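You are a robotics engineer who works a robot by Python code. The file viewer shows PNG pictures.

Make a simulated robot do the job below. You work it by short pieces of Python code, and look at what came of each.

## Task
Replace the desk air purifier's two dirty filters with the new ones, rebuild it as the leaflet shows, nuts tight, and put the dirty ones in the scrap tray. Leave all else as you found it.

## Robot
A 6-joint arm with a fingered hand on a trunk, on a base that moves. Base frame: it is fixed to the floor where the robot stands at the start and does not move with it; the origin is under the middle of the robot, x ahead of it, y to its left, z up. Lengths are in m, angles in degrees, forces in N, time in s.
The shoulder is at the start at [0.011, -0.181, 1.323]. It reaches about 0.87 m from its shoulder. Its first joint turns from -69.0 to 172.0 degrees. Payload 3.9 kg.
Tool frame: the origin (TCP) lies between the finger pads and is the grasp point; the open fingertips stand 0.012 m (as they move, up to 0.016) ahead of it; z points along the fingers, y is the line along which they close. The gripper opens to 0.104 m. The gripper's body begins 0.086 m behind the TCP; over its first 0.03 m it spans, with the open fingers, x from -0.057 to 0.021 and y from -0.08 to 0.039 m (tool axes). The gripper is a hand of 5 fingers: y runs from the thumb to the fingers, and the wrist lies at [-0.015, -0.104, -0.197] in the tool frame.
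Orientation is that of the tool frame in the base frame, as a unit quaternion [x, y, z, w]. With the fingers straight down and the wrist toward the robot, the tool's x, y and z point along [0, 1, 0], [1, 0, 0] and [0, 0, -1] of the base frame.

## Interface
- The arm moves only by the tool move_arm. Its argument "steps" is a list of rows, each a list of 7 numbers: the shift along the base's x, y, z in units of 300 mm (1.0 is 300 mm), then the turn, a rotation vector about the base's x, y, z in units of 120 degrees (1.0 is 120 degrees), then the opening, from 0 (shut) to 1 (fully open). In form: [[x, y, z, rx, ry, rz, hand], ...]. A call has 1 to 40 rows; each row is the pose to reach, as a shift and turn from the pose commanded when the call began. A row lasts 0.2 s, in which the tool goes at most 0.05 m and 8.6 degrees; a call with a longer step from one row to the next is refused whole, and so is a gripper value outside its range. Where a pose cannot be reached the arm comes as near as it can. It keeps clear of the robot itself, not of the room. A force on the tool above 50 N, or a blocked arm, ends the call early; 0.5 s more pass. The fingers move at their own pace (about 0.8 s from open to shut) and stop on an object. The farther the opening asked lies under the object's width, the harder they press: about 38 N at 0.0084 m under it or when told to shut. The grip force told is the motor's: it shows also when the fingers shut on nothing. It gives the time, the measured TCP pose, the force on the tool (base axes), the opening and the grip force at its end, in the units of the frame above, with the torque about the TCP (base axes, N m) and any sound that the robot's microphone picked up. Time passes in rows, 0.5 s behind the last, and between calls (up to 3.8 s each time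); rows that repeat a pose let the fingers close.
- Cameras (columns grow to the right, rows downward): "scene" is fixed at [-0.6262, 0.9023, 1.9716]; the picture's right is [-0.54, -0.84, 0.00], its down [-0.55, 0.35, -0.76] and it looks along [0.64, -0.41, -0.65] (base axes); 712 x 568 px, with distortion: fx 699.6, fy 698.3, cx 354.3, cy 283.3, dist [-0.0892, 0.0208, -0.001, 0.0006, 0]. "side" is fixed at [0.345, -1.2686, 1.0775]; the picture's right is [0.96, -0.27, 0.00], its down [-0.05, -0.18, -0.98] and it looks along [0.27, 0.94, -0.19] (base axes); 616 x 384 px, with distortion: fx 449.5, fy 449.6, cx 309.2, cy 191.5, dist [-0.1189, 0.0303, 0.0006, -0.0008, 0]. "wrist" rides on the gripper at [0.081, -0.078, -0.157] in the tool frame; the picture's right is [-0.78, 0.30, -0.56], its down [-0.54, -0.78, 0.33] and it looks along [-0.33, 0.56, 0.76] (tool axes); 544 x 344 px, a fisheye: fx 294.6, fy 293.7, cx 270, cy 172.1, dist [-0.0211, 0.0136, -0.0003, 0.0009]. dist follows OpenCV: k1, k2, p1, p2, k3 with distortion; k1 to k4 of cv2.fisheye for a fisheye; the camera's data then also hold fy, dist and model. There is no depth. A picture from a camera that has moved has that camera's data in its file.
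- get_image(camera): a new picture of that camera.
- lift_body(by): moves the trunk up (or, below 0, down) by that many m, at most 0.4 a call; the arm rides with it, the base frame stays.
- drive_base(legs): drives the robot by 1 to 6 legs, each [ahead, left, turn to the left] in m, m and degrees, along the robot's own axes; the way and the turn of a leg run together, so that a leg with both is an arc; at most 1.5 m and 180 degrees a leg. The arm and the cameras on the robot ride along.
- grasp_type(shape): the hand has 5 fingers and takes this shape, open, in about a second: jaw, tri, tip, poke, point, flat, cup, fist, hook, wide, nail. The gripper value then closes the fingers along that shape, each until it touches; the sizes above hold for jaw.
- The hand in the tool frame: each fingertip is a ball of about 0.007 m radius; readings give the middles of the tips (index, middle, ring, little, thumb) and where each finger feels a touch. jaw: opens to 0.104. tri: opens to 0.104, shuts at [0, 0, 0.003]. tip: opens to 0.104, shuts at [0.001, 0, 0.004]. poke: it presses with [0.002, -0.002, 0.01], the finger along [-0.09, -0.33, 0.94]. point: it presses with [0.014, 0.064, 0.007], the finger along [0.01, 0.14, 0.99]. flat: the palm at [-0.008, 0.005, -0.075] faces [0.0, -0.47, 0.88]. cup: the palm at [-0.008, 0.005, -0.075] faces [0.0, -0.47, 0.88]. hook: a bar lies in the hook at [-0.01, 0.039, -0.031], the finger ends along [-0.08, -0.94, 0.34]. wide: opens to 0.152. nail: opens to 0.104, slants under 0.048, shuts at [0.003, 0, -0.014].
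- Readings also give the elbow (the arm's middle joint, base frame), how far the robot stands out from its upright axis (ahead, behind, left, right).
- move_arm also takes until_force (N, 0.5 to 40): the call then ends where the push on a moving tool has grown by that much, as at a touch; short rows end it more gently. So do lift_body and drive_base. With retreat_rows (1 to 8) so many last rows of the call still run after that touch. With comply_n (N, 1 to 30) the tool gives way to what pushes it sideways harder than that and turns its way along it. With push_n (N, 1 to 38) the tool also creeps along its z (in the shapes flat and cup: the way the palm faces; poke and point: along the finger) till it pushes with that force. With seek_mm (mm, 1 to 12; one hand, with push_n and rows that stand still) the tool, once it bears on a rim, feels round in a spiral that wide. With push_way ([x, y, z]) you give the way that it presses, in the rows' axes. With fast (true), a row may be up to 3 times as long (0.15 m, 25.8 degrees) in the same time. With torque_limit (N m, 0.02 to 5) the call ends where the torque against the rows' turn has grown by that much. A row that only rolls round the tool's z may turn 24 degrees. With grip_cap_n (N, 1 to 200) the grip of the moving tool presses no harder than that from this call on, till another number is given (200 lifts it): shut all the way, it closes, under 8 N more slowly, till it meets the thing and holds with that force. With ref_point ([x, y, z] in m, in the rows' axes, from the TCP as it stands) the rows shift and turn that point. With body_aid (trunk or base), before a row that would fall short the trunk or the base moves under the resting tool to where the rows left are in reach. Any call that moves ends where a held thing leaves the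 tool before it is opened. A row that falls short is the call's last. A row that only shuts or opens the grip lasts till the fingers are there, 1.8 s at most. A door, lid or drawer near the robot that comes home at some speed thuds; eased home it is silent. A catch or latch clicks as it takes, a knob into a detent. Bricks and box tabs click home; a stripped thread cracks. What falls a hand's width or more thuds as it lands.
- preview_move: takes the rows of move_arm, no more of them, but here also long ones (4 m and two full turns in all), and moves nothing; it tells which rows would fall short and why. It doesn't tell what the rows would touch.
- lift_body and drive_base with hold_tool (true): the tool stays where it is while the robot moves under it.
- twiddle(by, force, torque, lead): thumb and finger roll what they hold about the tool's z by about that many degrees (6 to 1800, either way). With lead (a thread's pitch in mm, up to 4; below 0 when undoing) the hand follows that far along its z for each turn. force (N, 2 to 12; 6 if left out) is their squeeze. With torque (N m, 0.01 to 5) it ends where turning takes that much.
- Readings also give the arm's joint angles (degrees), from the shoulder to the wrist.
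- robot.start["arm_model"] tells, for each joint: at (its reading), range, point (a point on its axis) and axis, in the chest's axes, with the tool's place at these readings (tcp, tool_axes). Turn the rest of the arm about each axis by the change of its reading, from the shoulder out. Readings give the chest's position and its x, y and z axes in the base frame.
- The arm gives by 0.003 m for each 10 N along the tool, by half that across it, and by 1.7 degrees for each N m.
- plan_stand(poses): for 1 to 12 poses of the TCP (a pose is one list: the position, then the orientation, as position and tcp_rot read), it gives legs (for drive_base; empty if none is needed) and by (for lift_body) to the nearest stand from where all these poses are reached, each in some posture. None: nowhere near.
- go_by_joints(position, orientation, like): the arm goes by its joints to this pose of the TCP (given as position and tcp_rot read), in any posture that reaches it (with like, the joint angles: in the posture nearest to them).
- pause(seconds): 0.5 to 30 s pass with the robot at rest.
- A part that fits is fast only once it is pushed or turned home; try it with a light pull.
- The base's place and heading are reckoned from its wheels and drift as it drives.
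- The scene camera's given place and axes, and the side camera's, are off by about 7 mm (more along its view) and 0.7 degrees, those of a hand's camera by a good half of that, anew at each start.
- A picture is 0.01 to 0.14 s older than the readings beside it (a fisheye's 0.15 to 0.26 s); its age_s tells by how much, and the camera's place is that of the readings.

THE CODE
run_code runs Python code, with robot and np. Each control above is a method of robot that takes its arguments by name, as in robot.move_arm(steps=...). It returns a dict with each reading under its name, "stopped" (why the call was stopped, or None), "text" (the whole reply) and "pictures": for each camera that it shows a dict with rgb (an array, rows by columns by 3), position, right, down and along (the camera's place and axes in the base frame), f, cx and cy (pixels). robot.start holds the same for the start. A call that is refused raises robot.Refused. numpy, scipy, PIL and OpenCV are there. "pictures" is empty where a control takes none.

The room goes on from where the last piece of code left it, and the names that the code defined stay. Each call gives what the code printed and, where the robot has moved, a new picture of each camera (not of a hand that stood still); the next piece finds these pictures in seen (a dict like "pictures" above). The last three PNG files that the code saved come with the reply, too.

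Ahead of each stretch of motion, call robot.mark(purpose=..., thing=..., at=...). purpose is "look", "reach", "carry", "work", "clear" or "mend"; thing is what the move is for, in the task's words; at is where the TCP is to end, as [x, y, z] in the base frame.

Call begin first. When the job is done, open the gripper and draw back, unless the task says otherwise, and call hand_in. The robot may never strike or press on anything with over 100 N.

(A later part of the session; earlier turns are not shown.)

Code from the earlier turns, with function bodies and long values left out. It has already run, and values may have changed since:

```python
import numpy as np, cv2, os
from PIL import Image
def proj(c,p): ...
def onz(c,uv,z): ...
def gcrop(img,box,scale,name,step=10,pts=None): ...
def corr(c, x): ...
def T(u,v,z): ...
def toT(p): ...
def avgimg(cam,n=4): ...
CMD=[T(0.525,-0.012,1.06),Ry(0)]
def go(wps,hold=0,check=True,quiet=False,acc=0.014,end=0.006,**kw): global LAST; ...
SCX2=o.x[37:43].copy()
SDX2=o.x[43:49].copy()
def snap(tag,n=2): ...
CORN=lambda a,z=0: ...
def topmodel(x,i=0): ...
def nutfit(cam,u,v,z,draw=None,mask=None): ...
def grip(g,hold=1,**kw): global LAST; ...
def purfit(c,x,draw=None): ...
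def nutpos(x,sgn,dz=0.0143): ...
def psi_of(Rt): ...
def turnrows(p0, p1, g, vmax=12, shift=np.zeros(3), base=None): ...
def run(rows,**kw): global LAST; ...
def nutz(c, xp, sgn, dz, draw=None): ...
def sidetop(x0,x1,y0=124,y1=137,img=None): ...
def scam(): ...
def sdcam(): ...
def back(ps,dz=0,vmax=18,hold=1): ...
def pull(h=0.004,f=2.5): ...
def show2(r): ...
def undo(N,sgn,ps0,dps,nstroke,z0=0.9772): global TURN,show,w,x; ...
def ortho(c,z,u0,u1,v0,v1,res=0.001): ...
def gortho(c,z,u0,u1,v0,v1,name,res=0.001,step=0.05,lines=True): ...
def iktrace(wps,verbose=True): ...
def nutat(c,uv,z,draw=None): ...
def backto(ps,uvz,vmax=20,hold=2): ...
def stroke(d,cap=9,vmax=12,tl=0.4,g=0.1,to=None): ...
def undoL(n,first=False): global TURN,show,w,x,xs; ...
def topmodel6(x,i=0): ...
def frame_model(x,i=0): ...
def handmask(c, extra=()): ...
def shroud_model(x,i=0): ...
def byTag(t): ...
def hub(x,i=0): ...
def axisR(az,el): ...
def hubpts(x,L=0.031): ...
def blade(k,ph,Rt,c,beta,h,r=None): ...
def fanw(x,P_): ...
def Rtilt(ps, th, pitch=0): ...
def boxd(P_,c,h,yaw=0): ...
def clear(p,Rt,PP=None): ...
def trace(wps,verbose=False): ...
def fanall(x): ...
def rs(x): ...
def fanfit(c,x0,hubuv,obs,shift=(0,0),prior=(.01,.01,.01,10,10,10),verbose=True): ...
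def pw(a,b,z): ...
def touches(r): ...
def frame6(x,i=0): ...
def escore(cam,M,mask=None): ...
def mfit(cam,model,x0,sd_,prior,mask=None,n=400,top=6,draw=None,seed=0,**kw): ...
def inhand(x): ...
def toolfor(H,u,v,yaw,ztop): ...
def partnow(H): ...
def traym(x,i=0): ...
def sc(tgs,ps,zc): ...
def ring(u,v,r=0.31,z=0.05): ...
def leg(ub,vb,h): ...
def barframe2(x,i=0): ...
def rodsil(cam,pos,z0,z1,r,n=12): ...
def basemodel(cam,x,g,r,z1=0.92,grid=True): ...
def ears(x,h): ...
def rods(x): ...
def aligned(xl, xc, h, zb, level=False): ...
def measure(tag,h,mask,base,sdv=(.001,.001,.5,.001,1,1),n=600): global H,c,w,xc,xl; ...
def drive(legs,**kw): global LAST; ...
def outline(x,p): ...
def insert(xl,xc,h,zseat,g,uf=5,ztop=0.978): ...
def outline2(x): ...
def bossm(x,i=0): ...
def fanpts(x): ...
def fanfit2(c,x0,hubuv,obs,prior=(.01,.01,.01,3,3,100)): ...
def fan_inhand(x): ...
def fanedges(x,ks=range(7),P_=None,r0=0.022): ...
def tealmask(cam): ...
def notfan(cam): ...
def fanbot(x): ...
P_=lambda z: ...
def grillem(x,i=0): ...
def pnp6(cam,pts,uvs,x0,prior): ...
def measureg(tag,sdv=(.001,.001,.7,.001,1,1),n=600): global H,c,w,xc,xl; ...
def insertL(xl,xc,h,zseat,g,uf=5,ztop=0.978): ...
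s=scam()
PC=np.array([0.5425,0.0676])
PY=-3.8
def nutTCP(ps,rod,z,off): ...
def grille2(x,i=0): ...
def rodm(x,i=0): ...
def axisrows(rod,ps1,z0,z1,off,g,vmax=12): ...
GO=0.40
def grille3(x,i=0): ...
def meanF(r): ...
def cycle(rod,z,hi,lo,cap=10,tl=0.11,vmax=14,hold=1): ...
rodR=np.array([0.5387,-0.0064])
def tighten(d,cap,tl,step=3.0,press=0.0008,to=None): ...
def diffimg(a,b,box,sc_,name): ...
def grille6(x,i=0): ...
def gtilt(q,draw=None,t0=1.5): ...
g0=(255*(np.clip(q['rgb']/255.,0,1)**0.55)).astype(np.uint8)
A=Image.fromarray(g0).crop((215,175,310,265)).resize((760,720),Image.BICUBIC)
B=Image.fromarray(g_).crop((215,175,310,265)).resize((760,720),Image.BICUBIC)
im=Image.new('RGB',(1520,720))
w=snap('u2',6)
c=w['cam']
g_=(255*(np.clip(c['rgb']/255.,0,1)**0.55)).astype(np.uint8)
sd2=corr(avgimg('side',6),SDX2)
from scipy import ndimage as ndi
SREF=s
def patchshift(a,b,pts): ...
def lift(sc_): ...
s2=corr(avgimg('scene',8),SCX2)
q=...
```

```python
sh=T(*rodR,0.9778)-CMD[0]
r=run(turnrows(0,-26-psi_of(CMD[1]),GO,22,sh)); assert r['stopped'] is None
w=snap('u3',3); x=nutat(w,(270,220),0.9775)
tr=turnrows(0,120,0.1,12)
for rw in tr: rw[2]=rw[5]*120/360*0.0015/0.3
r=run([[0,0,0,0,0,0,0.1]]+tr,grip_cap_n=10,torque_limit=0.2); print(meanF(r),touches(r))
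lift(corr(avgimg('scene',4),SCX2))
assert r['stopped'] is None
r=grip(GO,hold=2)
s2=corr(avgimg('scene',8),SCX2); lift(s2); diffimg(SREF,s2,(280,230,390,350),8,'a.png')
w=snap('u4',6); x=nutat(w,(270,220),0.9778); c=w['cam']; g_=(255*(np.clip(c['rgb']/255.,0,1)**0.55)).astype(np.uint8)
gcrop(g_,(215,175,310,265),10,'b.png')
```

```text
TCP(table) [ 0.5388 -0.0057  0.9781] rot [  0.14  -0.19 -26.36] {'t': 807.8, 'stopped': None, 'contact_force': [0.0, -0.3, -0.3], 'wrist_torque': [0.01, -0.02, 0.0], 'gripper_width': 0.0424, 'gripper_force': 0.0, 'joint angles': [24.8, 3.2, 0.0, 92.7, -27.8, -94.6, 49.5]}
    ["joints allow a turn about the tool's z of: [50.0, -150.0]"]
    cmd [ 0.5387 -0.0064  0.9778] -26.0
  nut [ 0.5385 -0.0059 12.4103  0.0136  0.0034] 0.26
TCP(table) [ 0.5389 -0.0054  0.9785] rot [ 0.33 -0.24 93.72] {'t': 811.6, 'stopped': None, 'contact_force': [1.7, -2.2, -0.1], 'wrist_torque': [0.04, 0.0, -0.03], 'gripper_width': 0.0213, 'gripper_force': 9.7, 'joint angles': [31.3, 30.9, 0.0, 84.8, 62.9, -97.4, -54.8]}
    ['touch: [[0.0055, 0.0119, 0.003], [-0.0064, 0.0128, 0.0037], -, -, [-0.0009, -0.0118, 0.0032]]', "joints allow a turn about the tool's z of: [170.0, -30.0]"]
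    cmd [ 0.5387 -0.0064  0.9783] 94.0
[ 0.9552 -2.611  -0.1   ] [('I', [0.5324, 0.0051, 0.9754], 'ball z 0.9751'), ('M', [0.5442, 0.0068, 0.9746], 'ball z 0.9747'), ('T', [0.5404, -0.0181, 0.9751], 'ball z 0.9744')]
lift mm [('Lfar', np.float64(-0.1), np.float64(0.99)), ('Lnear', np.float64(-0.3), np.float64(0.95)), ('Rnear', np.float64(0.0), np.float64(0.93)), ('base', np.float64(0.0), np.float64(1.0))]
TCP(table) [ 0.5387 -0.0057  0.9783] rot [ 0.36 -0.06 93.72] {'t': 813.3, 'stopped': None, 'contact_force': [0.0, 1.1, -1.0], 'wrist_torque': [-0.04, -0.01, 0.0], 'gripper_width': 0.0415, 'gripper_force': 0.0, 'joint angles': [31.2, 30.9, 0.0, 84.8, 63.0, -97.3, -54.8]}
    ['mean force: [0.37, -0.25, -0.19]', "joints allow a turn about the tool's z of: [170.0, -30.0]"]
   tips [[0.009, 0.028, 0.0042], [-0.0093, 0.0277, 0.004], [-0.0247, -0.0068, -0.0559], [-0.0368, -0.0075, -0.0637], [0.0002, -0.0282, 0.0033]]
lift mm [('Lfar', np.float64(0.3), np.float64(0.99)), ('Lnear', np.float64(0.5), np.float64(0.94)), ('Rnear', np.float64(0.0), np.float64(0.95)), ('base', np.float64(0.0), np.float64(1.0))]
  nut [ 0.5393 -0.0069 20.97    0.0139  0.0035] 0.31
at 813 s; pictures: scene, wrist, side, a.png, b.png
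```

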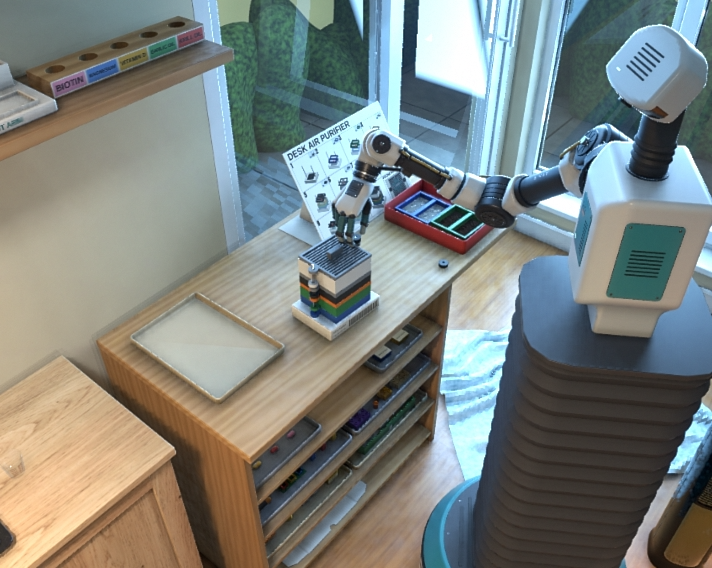

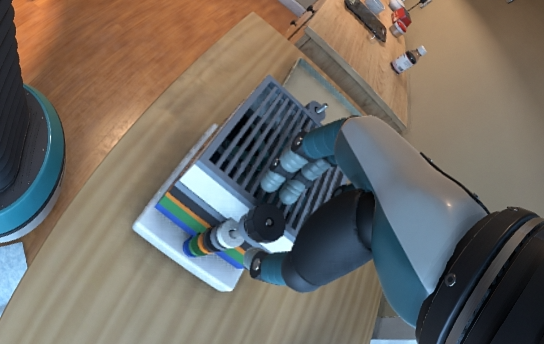

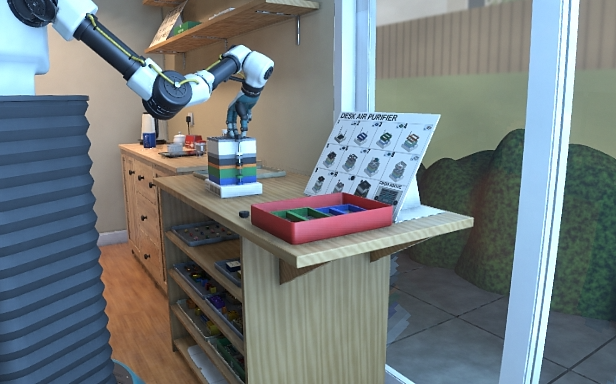

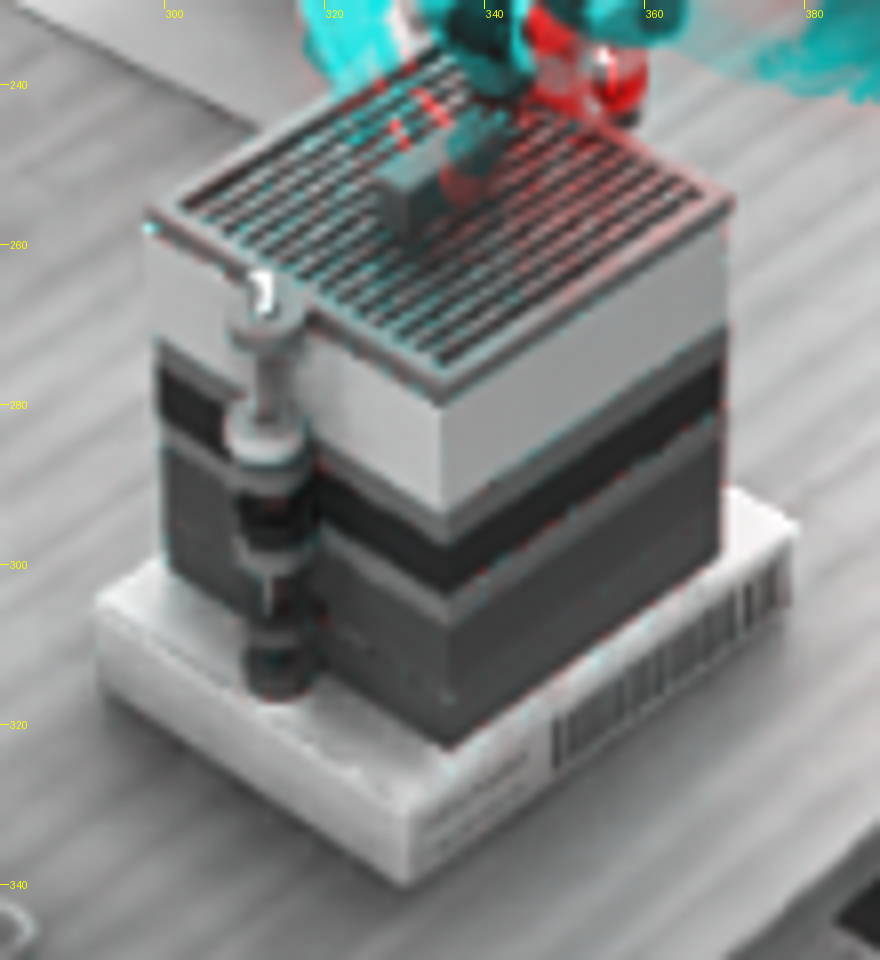

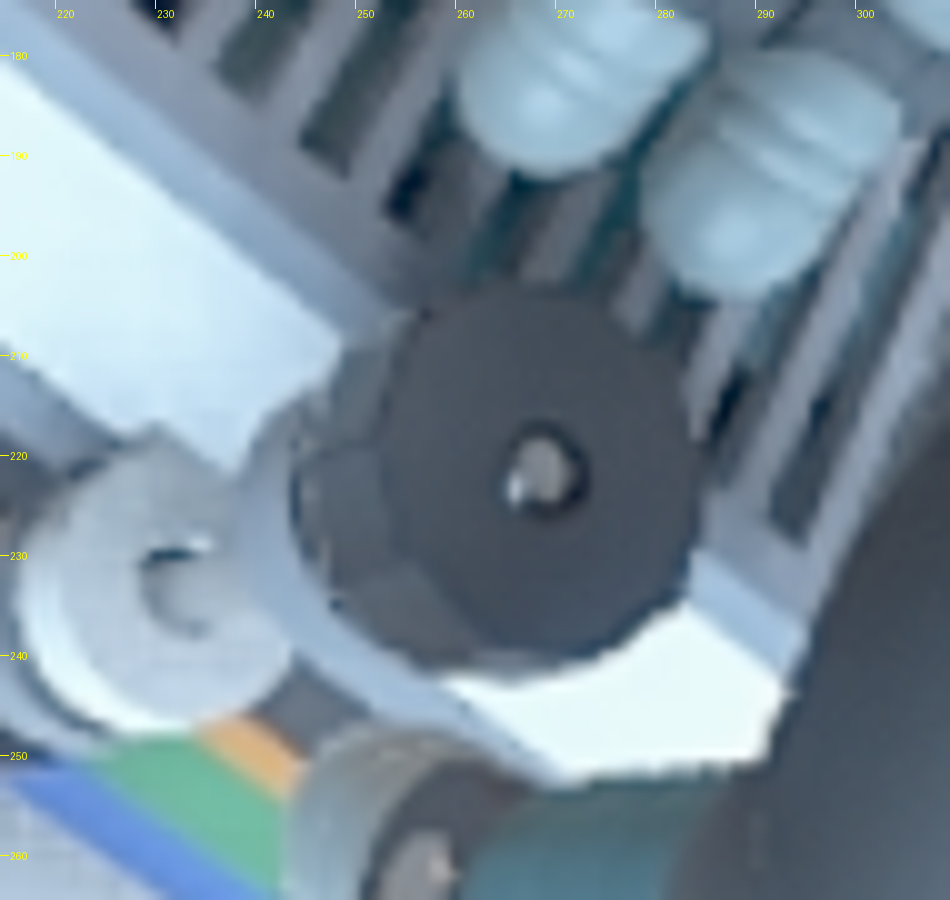

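```python
p0=toT(CMD[0]); pL=(0.4357,-0.2597)
for psn in (-10.7,-46.7):
    w1=[((p0[0],p0[1],1.0),92,0.40,0.015,0.01),((0.545,-0.05,1.005),55,0.42,0.045,0.03),((0.535,-0.15,0.93),(psn+10),0.42,0.045,0.05),((0.455,-0.25,0.835),psn,0.42,0.045,0.03),((pL[0],pL[1],0.812),psn,0.42,0.02,0.006),((pL[0],pL[1],0.795),psn,0.42,0.006)]
    o=trace(w1,psn>-20)
```

```text
[ 0.539 -0.006  0.992] [ 32.  32.  85.  63. -98. -53.] 0.089 rodR 0.053
[ 0.539 -0.01   1.   ] [ 31.  33.  88.  64. -96. -48.] 0.09 rodR 0.06
[ 0.54  -0.018  1.001] [ 28.  35.  92.  63. -93. -42.] 0.09 rodR 0.062
[ 0.542 -0.027  1.002] [ 24.  37.  95.  61. -88. -34.] 0.088 rodR 0.064
[ 0.543 -0.036  1.003] [ 21.  39.  99.  59. -85. -25.] 0.086 rodR 0.066
[ 0.544 -0.045  1.004] [ 18.  40. 102.  55. -81. -17.] 0.083 rodR 0.068
[ 0.544 -0.057  1.   ] [ 15.  42. 104.  51. -78.  -8.] 0.08 rodR 0.068
[ 0.543 -0.071  0.989] [ 11.  43. 106.  46. -75.   0.] 0.077 rodR 0.066
[ 0.541 -0.085  0.979] [  7.  44. 107.  41. -73.   9.] 0.075 rodR 0.07
[ 0.54  -0.099  0.968] [  4.  43. 108.  35. -71.  17.] 0.075 rodR 0.078
[ 0.539 -0.113  0.958] [  2.  43. 108.  29. -71.  25.] 0.075 rodR 0.089
[ 0.537 -0.127  0.947] [  0.  42. 107.  24. -71.  33.] 0.076 rodR 0.103
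[ 0.535 -0.142  0.935] [ -2.  41. 107.  19. -72.  40.] 0.078 rodR 0.118
[ 0.518 -0.17   0.911] [ -8.  43. 107.  15. -69.  50.] 0.076 R3 0.108
[ 0.496 -0.199  0.884] [-17.  46. 107.  13. -63.  58.] 0.072 R3 0.087
[ 0.474 -0.227  0.857] [-24.  48. 106.  10. -57.  66.] 0.07 R3 0.076
[ 0.455 -0.248  0.835] [-29.  48. 104.   6. -53.  72.] 0.071 tray 0.047
[ 0.441 -0.257  0.819] [-31.  47. 103.   4. -50.  73.] 0.076 tray 0.029
[ 0.436 -0.26   0.807] [-31.  45. 101.   2. -49.  72.] 0.081 tray 0.02
[ 0.436 -0.26   0.801] [-30.  43. 100.   2. -48.  71.] 0.085 tray 0.016
[ 0.436 -0.26   0.795] [-29.  42.  99.   1. -47.  70.] 0.088 tray 0.014
ik: rows 21 err 0.0000 s 0.070 dq 10 q2 32..48 {'rodL': 0.117, 'rodR': 0.053, 'pur': 0.055, 'table': 0.039, 'R3': 0.073, 'tray': 0.014, 'leaf': 0.223}
ik: rows 26 err 0.0000 s 0.078 dq 8 q2 25..41 {'rodL': 0.117, 'rodR': 0.053, 'pur': 0.055, 'table': 0.039, 'R3': 0.08, 'tray': 0.015, 'leaf': 0.229}
at 813 s; pictures: none, as the robot has not moved
```

```python
robot.mark(purpose="clear",thing="right nut",at=[float(v) for v in T(p0[0],p0[1],1.0)])
r=go([((p0[0],p0[1],1.0),93,0.40,0.012)],end=0.008); assert r['stopped'] is None
robot.mark(purpose="reach",thing="left nut",at=[float(v) for v in T(*pL,0.795)])
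psn=-10.7
w1=[((0.545,-0.05,1.005),55,0.42,0.045,0.03),((0.535,-0.15,0.93),(psn+10),0.42,0.045,0.05),((0.455,-0.25,0.838),psn,0.42,0.045,0.03),((pL[0],pL[1],0.815),psn,0.42,0.015,0.006),((pL[0],pL[1],0.795),psn,0.42,0.005)]
r=go(w1,end=0.003); assert r['stopped'] is None
w=snap('at nutL 2',3); x=nutat(w,(270.2,220.2),0.796,draw='a.png'); o_=(T(x[0],x[1],0.796)-CMD[0])@CMD[1]; print(o_)
assert np.linalg.norm(o_[:2])<0.003
r=grip(0.1,hold=2,grip_cap_n=11)
print(touches(r))
w=snap('nutL gripped 2',3)
x=nutat(w,(270.2,220.2),0.796,draw='a.png'); print((T(x[0],x[1],0.796)-CMD[0])@CMD[1])
RR=rods([*PC,PY]); ph=nutTCP(108,RR[0],1.015,np.array([0,0.0012,0]))
wps=[((0.440,-0.258,0.825),psn,0.1,0.02,0.02),((0.51,-0.18,0.90),0,0.1,0.045,0.05),((0.54,-0.08,1.015),25,0.1,0.045,0.05),((0.548,0.05,1.025),72,0.1,0.045,0.04),(ph,108,0.1,0.04)]
o=trace(wps,True)
```

```text
TCP(table) [ 0.5383 -0.0063  0.9983] rot [ 0.    0.   92.79] {'t': 814.2, 'stopped': None, 'contact_force': [0.2, -0.6, 0.6], 'wrist_torque': [-0.02, -0.02, 0.0], 'gripper_width': 0.0415, 'gripper_force': 0.0, 'joint angles': [32.0, 31.8, 0.0, 87.5, 63.5, -98.8, -51.5]}
    ["joints allow a turn about the tool's z of: [160.0, -20.0]"]
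    cmd [ 0.5387 -0.0064  1.    ] rows 2
TCP(table) [ 0.4353 -0.2611  0.7952] rot [ -0.37  -0.27 -11.11] {'t': 819.7, 'stopped': None, 'contact_force': [0.0, 1.2, 0.3], 'wrist_torque': [-0.01, 0.01, 0.01], 'gripper_width': 0.0432, 'gripper_force': 0.0, 'joint angles': [-29.7, 42.0, 0.0, 100.0, 0.4, -49.0, 70.9]}
    ["joints allow a turn about the tool's z of: [120.0, -40.0]"]
    cmd [ 0.4357 -0.2597  0.795 ] rows 23
  nut [ 0.4365 -0.2578  9.2467  0.0134  0.0033] 0.25
[ 0.002   0.0005 -0.001 ]
TCP(table) [ 0.4355 -0.2607  0.795 ] rot [ -0.37  -0.27 -11.11] {'t': 821.2, 'stopped': None, 'contact_force': [0.0, 0.8, 0.5], 'wrist_torque': [0.01, 0.02, 0.03], 'gripper_width': 0.0199, 'gripper_force': 11.4, 'joint angles': [-29.6, 41.9, 0.0, 100.0, 0.4, -49.1, 70.8]}
    ['mean force: [0.05, 0.15, 0.3]', 'touch: [[0.008, 0.0127, 0.004], [-0.0059, 0.0092, 0.0034], -, -, [0.0007, -0.0131, 0.0032]]', "joints allow a turn about the tool's z of: [120.0, -40.0]"]
   tips [[0.0092, 0.0159, 0.0042], [-0.0096, 0.0151, 0.0029], [-0.0251, -0.0065, -0.0612], [-0.036, -0.0067, -0.0667], [-0.0014, -0.0173, 0.0034]]
[('I', [0.4497, -0.2542, 0.791], 'ball z 0.7908'), ('M', [0.4436, -0.2672, 0.7916], 'ball z 0.7921'), ('T', [0.423, -0.2566, 0.7918], 'ball z 0.7916')]
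  nut [ 0.4357 -0.2583 15.684   0.0139  0.0033] 0.28
[ 0.0013 -0.0003 -0.001 ]
[ 0.438 -0.259  0.809] [-30.  44. 101.   3. -49.  71.] 0.082 tray 0.021
[ 0.446 -0.251  0.831] [-31.  48. 105.   5. -52.  72.] 0.071 tray 0.042
[ 0.466 -0.229  0.853] [-26.  48. 106.   9. -56.  66.] 0.07 tray 0.075
[ 0.49  -0.202  0.879] [-18.  47. 107.  14. -60.  57.] 0.071 R3 0.084
[ 0.508 -0.175  0.907] [-12.  46. 108.  18. -65.  49.] 0.071 R3 0.105
[ 0.52  -0.147  0.938] [ -6.  45. 110.  22. -69.  40.] 0.069 rodR 0.121
[ 0.528 -0.119  0.97 ] [  0.  44. 111.  27. -74.  32.] 0.068 rodR 0.099
[ 0.536 -0.091  0.999] [  8.  41. 111.  31. -79.  23.] 0.07 rodR 0.091
[ 0.541 -0.066  1.015] [ 13.  38. 110.  34. -82.  14.] 0.075 rodR 0.089
[ 0.542 -0.045  1.018] [ 17.  36. 108.  37. -84.   5.] 0.081 rodR 0.084
[ 0.543 -0.024  1.019] [ 20.  33. 105.  39. -86.  -3.] 0.087 rodR 0.083
[ 0.545 -0.003  1.021] [ 24.  30. 102.  42. -88. -11.] 0.093 rodR 0.082
[0.546 0.017 1.022] [ 28.  27.  98.  43. -91. -19.] 0.099 rodR 0.085
[0.547 0.038 1.024] [ 32.  24.  94.  45. -93. -27.] 0.104 rodR 0.087
[0.548 0.057 1.024] [ 36.  21.  90.  46. -96. -34.] 0.105 pur 0.087
[0.548 0.074 1.022] [ 39.  19.  85.  46. -98. -41.] 0.103 pur 0.086
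[0.548 0.09  1.02 ] [  42.   17.   79.   47. -100.  -48.] 0.098 rodL 0.081
[0.548 0.107 1.019] [  46.   14.   73.   46. -101.  -55.] 0.09 rodL 0.075
[0.548 0.123 1.017] [  50.   12.   67.   45. -103.  -62.] 0.08 rodL 0.072
[0.548 0.134 1.016] [  53.   11.   61.   45. -103.  -67.] 0.071 rodL 0.072
[0.548 0.139 1.015] [  54.   10.   58.   44. -103.  -70.] 0.067 rodL 0.073
ik: rows 21 err 0.0000 s 0.067 dq 9 q2 10..48 {'rodL': 0.072, 'rodR': 0.082, 'pur': 0.082, 'table': 0.053, 'R3': 0.075, 'tray': 0.021, 'leaf': 0.234}
at 821 s; pictures: scene, wrist, side, a.png
```

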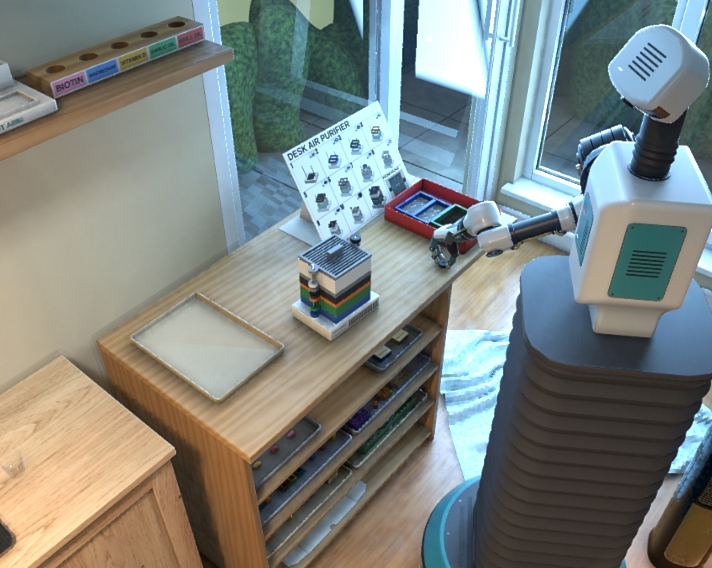

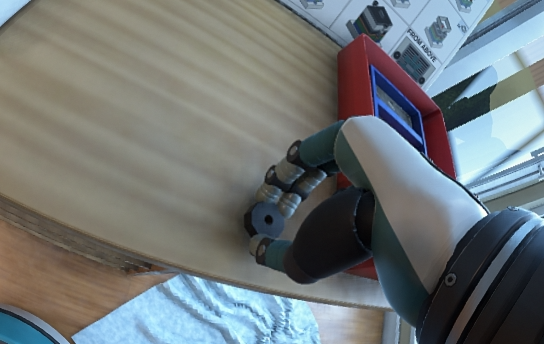

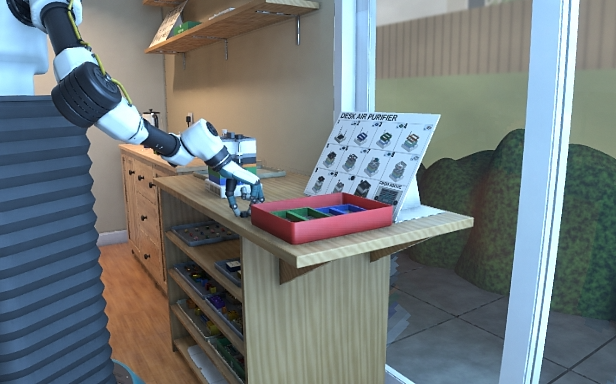

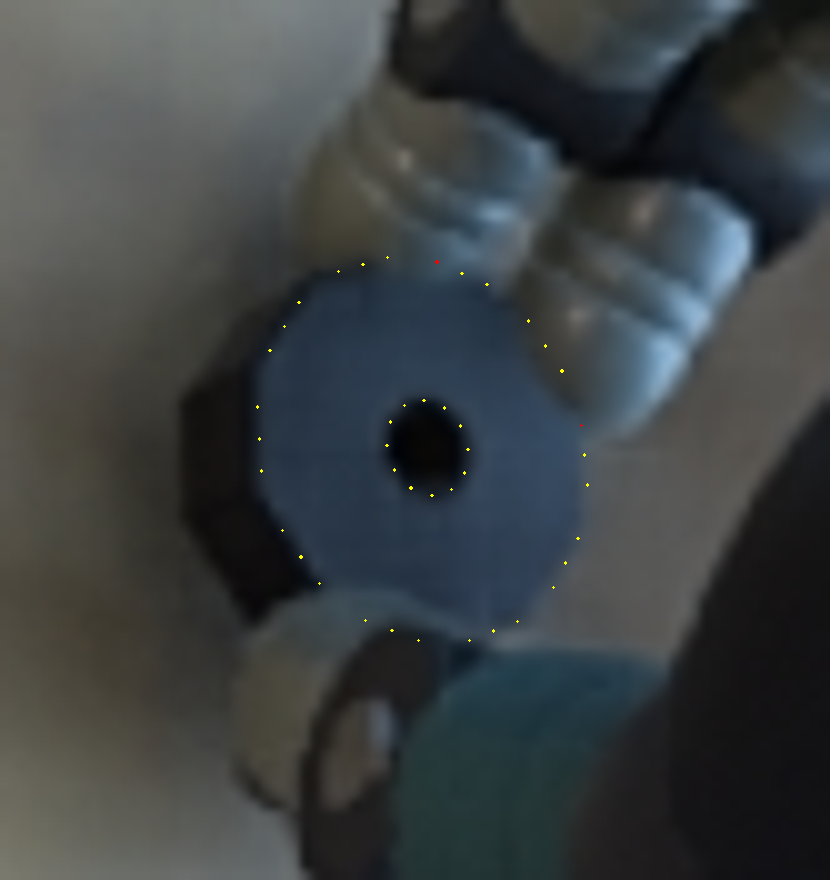

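```python
off=np.array([0.001,-0.0003,0]); ph=nutTCP(108,RR[0],1.015,off)
wps[-1]=(ph,108,0.1,0.04)
robot.mark(purpose="carry",thing="left nut",at=[float(v) for v in T(ph[0],ph[1],0.982)])
r=go(wps,hold=2,end=0.0035)
print(touches(r))
w=snap('nutL hover',6); c=w['cam']
g_=(255*(np.clip(c['rgb']/255.,0,1)**0.6)).astype(np.uint8)
gcrop(g_,(215,195,295,260),14,'a.png',step=5,pts=proj(c,np.array([T(*RR[0],0.977),T(*RR[0],0.9637)])))
x=nutat(w,(268.5,219.5),1.016,draw='c.png'); off=(T(x[0],x[1],1.016)-CMD[0])@CMD[1]; print(off)
```

```text
TCP(table) [0.5475 0.1408 1.014 ] rot [  0.27  -0.14 107.68] {'t': 826.7, 'stopped': None, 'contact_force': [-0.1, 0.2, -0.2], 'wrist_torque': [-0.01, -0.02, -0.01], 'gripper_width': 0.0192, 'gripper_force': 11.1, 'joint angles': [53.2, 10.0, 0.0, 60.8, 44.6, -104.0, -68.3]}
    ['mean force: [-0.12, -0.01, 0.16]', 'touch: [[0.0087, 0.0119, 0.0044], [-0.0056, 0.0104, 0.0032], -, -, [0.0002, -0.0133, 0.0031]]', "joints allow a turn about the tool's z of: [190.0, -20.0]"]
    cmd [0.5482 0.1407 1.015 ] rows 23
[('I', [0.5362, 0.1494, 1.0106], 'ball z 1.0108'), ('M', [0.5503, 0.1524, 1.0118], 'ball z 1.0125'), ('T', [0.5521, 0.128, 1.0119], 'ball z 1.0116')]
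  nut [ 0.5471  0.1395 21.2724  0.0138  0.0032] 0.25
[ 0.0014 -0.0008 -0.001 ]
at 827 s; pictures: scene, wrist, side, a.png, c.png
```

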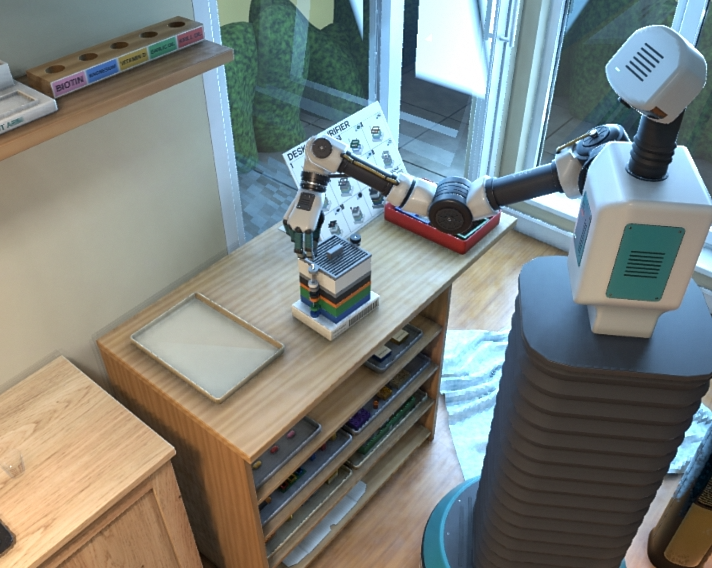

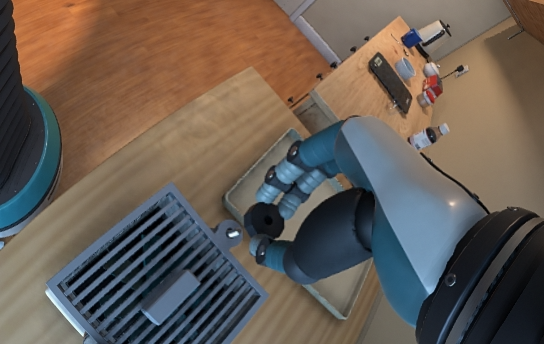

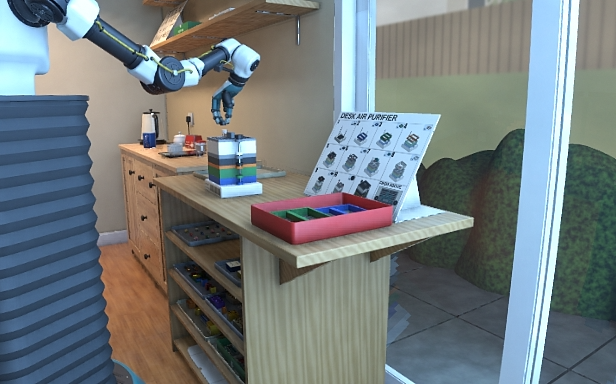

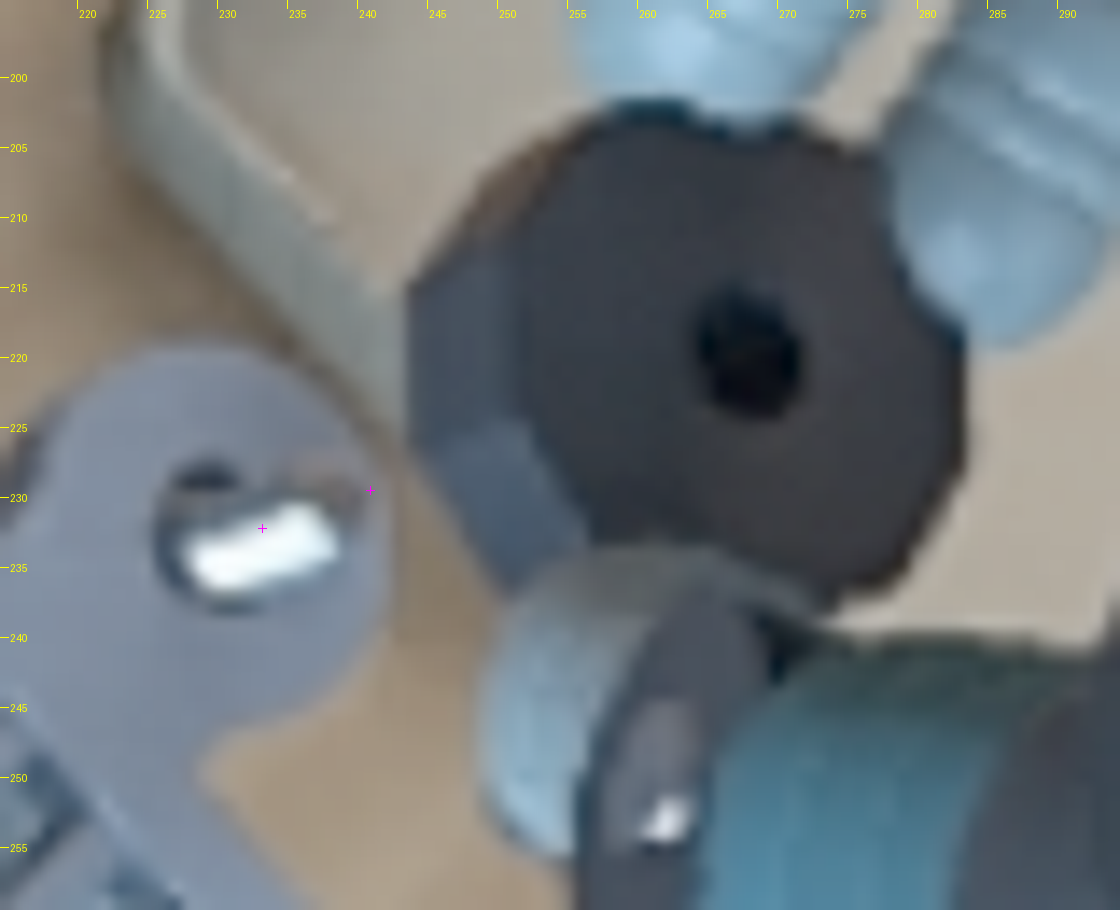

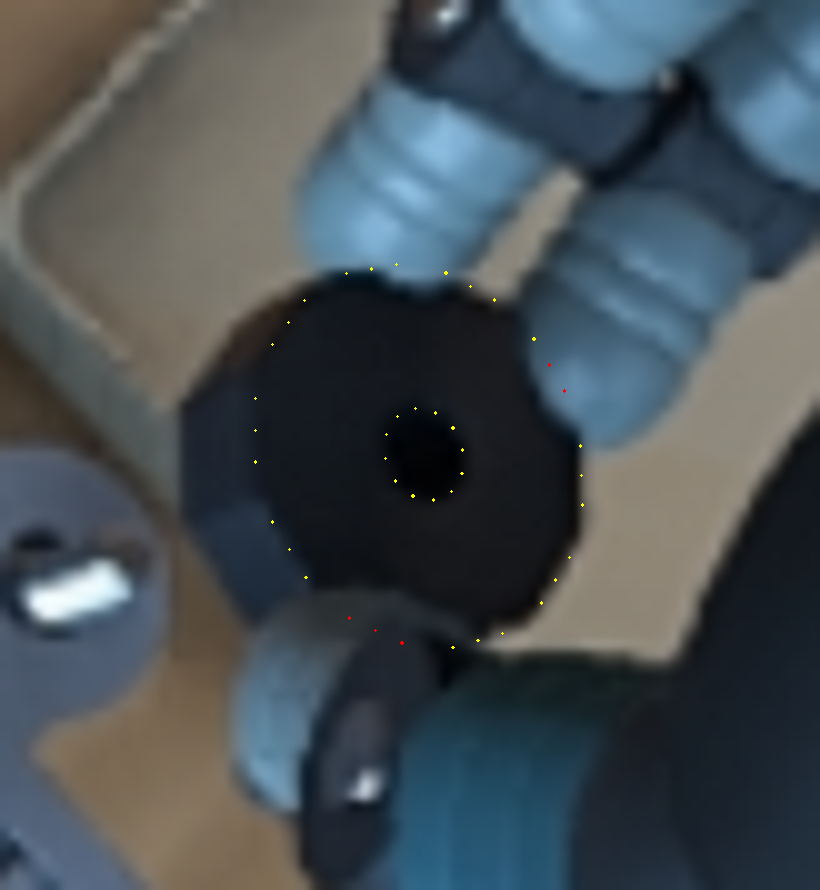

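```python
a=toT(onz(c,(237.6,230.6),0.976)[0]); b=toT(onz(c,(230.1,233.4),0.9625)[0]); print(a,b)
rodL=(a[:2]+b[:2])/2
pa=nutTCP(108,rodL,0.995,off*[1,1,0]); pb=nutTCP(108,rodL,0.979,off*[1,1,0])
r=go([(pa,108,0.1,0.008,0.0005),(pb,108,0.1,0.002)],until_force=3,end=0.002)
print(touches(r))
w=snap('nutL on',3); c=w['cam']
gcrop(c['rgb'],(200,170,320,290),8,'a.png',step=10)
x=nutat(w,(268.5,219.5),CMD[0][2]+0.001); off=(T(x[0],x[1],CMD[0][2]+0.001)-CMD[0])@CMD[1]; print(off,meanF(r))
```

```text
[0.5461 0.1378 0.976 ] [0.5462 0.1379 0.9625]
TCP(table) [0.5475 0.1396 0.9812] rot [  0.45  -0.17 107.67] {'t': 829.7, 'stopped': "stopped in row 11: the force on the tool changed by as much as was asked; the commanded pose now lies on the row's line, as far along as the tool got", 'contact_force': [2.2, 3.3, -1.7], 'wrist_torque': [0.01, -0.03, -0.01], 'gripper_width': 0.0199, 'gripper_force': 10.5, 'joint angles': [51.5, 10.0, 0.0, 57.9, 44.1, -100.4, -71.4]}
    ['touch: [[0.0081, 0.0119, 0.0036], [-0.0076, 0.011, 0.0027], -, -, [-0.0012, -0.0124, 0.0021]]', "joints allow a turn about the tool's z of: [190.0, -20.0]", "stopped in row 11: the force on the tool changed by as much as was asked; the commanded pose now lies on the row's line, as far along as the tool got"]
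    cmd [0.5473 0.1391 0.9821] rows 11
[('I', [0.5359, 0.1479, 0.9785], 'ball z 0.9779'), ('M', [0.5511, 0.1519, 0.9794], 'ball z 0.9795'), ('T', [0.5522, 0.1277, 0.98], 'ball z 0.9796')]
  nut [ 0.5469  0.1384 26.9189  0.0139  0.0032] 0.27
[ 0.0005 -0.0005 -0.001 ] [ 3.0948  2.4803 -1.7   ]
at 830 s; pictures: scene, wrist, side, a.png
```

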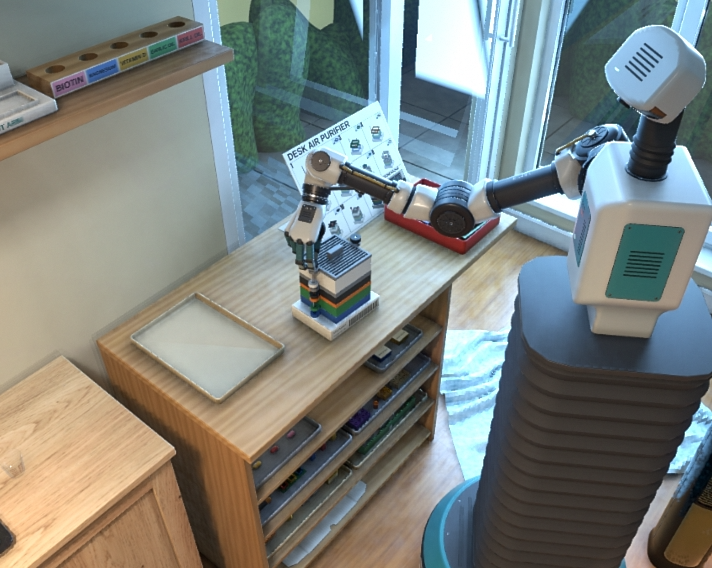

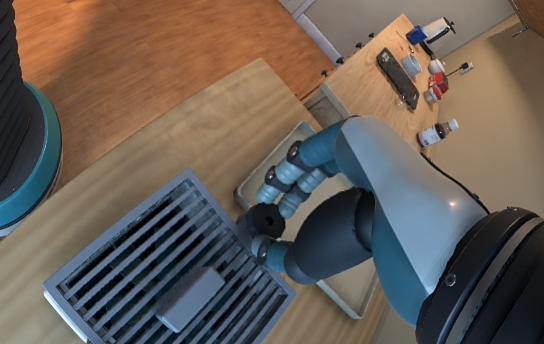

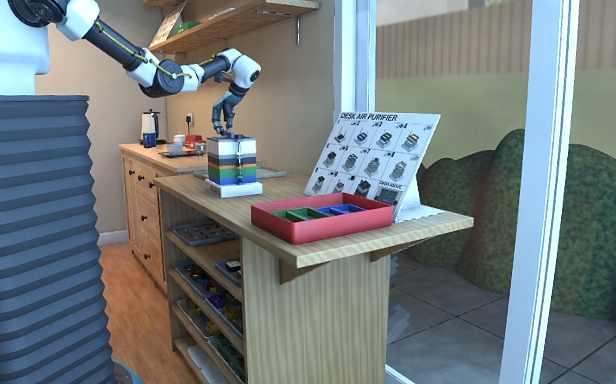

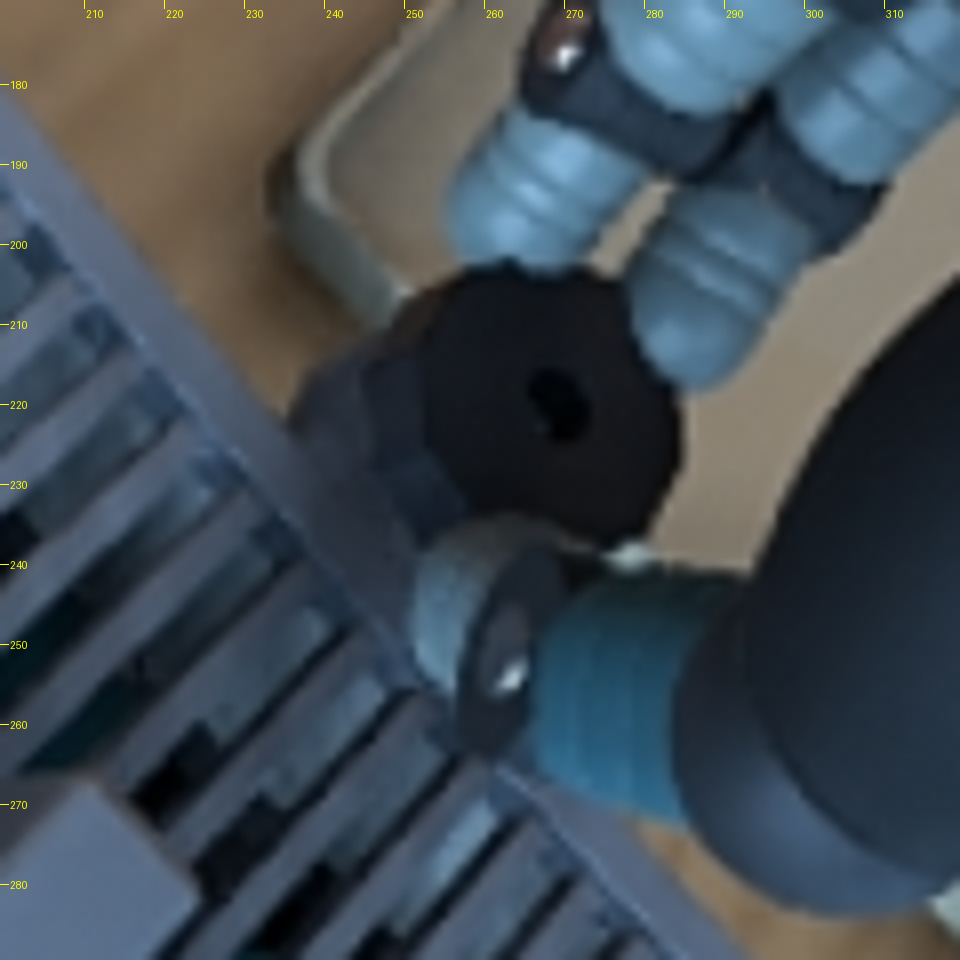

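```python
rodL=np.array([0.5478,0.1392]); off=np.array([0.0007,-0.0005,0])
o=trace([((*rodL,0.981),50,0.1,0.06),((*rodL,0.981),-50,0.1,0.06)],True)
for lo in (-10,-25,-36):
    rows=axisrows(rodL,lo,0.9812,0.9808,off,0.1,vmax=8)
    print(lo,robot.preview_move(steps=rows)['text'][:300])
print([(j['range']) for j in robot.start['arm_model']['joints']] if 'joints' in robot.start['arm_model'] else robot.start['arm_model'])
```

```text
[0.547 0.139 0.982] [  50.   10.   60.   44. -100.  -69.] 0.07 rodL 0.044
[0.547 0.139 0.982] [ 48.  10.  64.  43. -98. -64.] 0.077 rodL 0.044
[0.547 0.139 0.982] [ 45.  10.  69.  42. -96. -57.] 0.087 rodL 0.044
[0.547 0.139 0.982] [ 42.  10.  75.  38. -93. -48.] 0.099 rodL 0.045
[0.548 0.139 0.981] [ 39.   9.  79.  32. -90. -38.] 0.111 rodL 0.045
[0.548 0.139 0.981] [ 36.   7.  83.  25. -87. -28.] 0.121 rodL 0.045
[0.548 0.139 0.981] [ 34.   4.  85.  18. -85. -19.] 0.13 pur 0.045
[0.548 0.139 0.981] [ 33.   2.  87.   9. -83. -10.] 0.129 pur 0.044
[0.548 0.139 0.981] [ 32.  -1.  87.   0. -82.  -1.] 0.129 pur 0.044
[0.548 0.139 0.981] [ 32.  -4.  86.  -9. -81.   8.] 0.128 pur 0.044
[0.548 0.139 0.981] [ 33.  -6.  84. -17. -81.  18.] 0.127 pur 0.044
[0.548 0.139 0.981] [ 33.  -8.  81. -25. -81.  28.] 0.126 pur 0.044
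[0.548 0.139 0.981] [ 35. -10.  77. -32. -83.  38.] 0.123 pur 0.044
[0.548 0.139 0.981] [ 37. -11.  72. -38. -85.  49.] 0.118 pur 0.044
[0.548 0.139 0.981] [ 39. -12.  67. -42. -88.  60.] 0.11 pur 0.044
[0.548 0.139 0.981] [ 42. -12.  62. -45. -92.  69.] 0.102 pur 0.044
[0.548 0.139 0.981] [ 44. -12.  57. -46. -94.  77.] 0.094 pur 0.044
[0.548 0.139 0.981] [ 46. -12.  54. -46. -96.  81.] 0.089 pur 0.044
[0.548 0.139 0.981] [ 47. -12.  52. -46. -97.  84.] 0.086 pur 0.044
ik: rows 19 err 0.0000 s 0.070 dq 11 q2 -12..10 {'rodL': 0.044, 'rodR': 0.088, 'pur': 0.044, 'table': 0.225, 'R3': 0.315, 'tray': 0.357, 'leaf': 0.472}
-10 every row is in reach
fingertips at the last pose, as now bent (base frame): [[0.495, 0.309, 0.977], [0.497, 0.291, 0.978], [0.48, 0.272, 1.046], [0.48, 0.26, 1.052], [0.463, 0.293, 0.979]]
-25 every row is in reach
fingertips at the last pose, as now bent (base frame): [[0.497, 0.304, 0.977], [0.494, 0.287, 0.978], [0.473, 0.273, 1.046], [0.47, 0.262, 1.052], [0.462, 0.298, 0.979]]
-36 every row is in reach
fingertips at the last pose, as now bent (base frame): [[0.498, 0.301, 0.977], [0.492, 0.284, 0.978], [0.468, 0.275, 1.046], [0.464, 0.264, 1.052], [0.462, 0.301, 0.979]]
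{'at': [-44.25, 129.75, 0.0, 96.71, 79.27, -6.76, 50.76], 'range': [[-66.0, 170.0], [-23.0, 147.0], [0.0, 0.0], [2.0, 144.0], [-164.0, 164.0], [-115.0, 115.0], [-172.0, 172.0]], 'point': [[0.0387, -0.1066, 0.0015], [0.0386, -0.1763, 0.0018], [0.0829, -0.2524, 0.0476], [0.2076, -0.4302, 0.1336], [0.2873, -0.4445, 0.0725], [0.4614, -0.4655, -0.0521], [0.4947, -0.4657, -0.0959]], 'axis': [[0.0, -1.0, 0.0038], [-0.717, 0.0027, 0.6971], [0.0, 0.0, 0.0], [0.536, 0.6415, 0.5488], [0.66, 0.087, -0.7462], [0.6171, -0.6294, 0.4724], [0.605, -0.0044, -0.7962]], 'slides': [False, False, False, False, False, False, False], 'tcp': [0.5666, -0.4516, -0.249], 'tool_axes': [[-0.0006, 1.0, -0.006], [1.0, 0.0006, 0.004], [0.004, -0.006, -1.0]]}
at 830 s; pictures: scene, wrist, side
```

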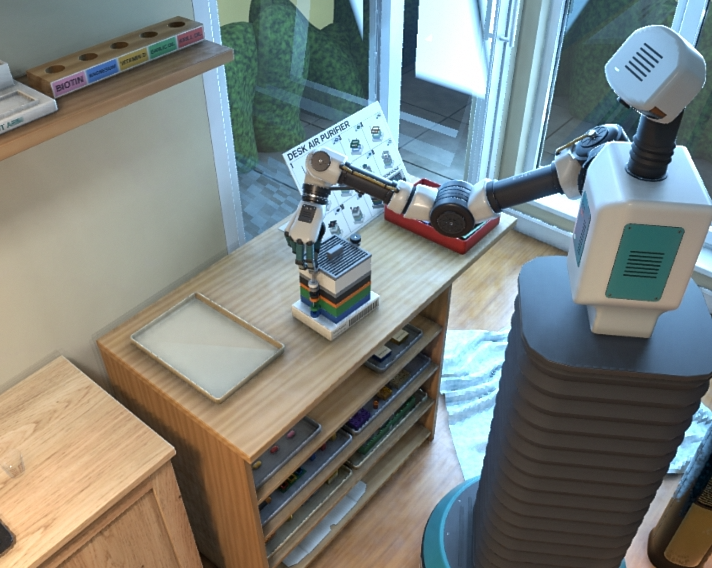

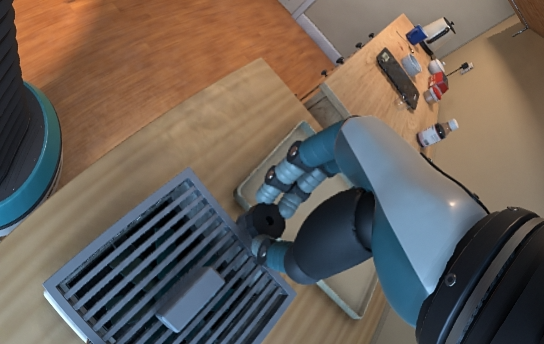

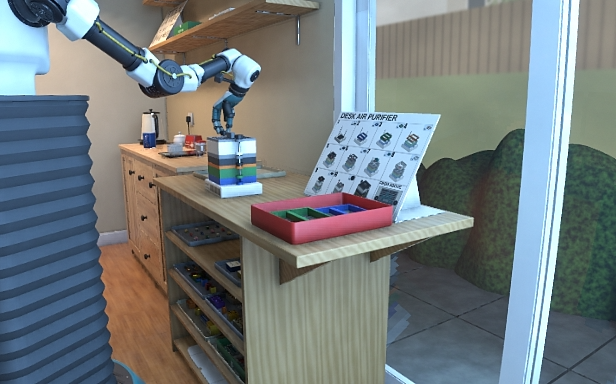

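```python
robot.mark(purpose="work",thing="left nut",at=[float(v) for v in T(*rodL,0.9775)])
rows=axisrows(rodL,-36,0.9810,0.9805,off,0.1,vmax=8)
r=run(rows+[rows[-1]]*2,torque_limit=0.2)
print(touches(r),meanF(r))
w=snap('s',3); x=nutat(w,(270,219.5),0.9815,draw='c.png'); print((T(x[0],x[1],0.9815)-CMD[0])@CMD[1],(x[2]-psi_of(CMD[1]))%36)
lift(corr(avgimg('scene',3),SCX2))
```

```text
TCP(table) [0.5475 0.1377 0.9807] rot [  0.04  -0.26 -36.4 ] {'t': 834.2, 'stopped': None, 'contact_force': [-1.6, -1.8, 2.3], 'wrist_torque': [0.05, 0.0, 0.03], 'gripper_width': 0.0199, 'gripper_force': 11.3, 'joint angles': [41.6, -12.3, 0.0, 61.8, -45.1, -91.4, 69.2]}
    ['mean force: [-1.27, -1.93, 2.01]', 'touch: [[0.0074, 0.0114, 0.0041], [-0.0059, 0.0093, 0.0016], -, -, [0.0007, -0.0133, 0.0033]]', "joints allow a turn about the tool's z of: [40.0, -160.0]"]
    cmd [0.5478 0.1383 0.9805] -36.0
[('I', [0.5614, 0.1376, 0.9764], 'ball z 0.9759'), ('M', [0.5518, 0.1281, 0.9789], 'ball z 0.9779'), ('T', [0.5374, 0.1467, 0.9772], 'ball z 0.9771')] [-1.7941 -1.4556  2.01  ]
  nut [ 0.5476  0.1399 24.9271  0.0137  0.0032] 0.27
[ 0.0011 -0.0011 -0.001 ] 24.92708683573322
lift mm [('Lfar', np.float64(-0.6), np.float64(0.44)), ('Lnear', np.float64(0.3), np.float64(0.93)), ('Rnear', np.float64(21.0), np.float64(0.52)), ('base', np.float64(-0.3), np.float64(1.0))]
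at 834 s; pictures: scene, wrist, side, c.png
```

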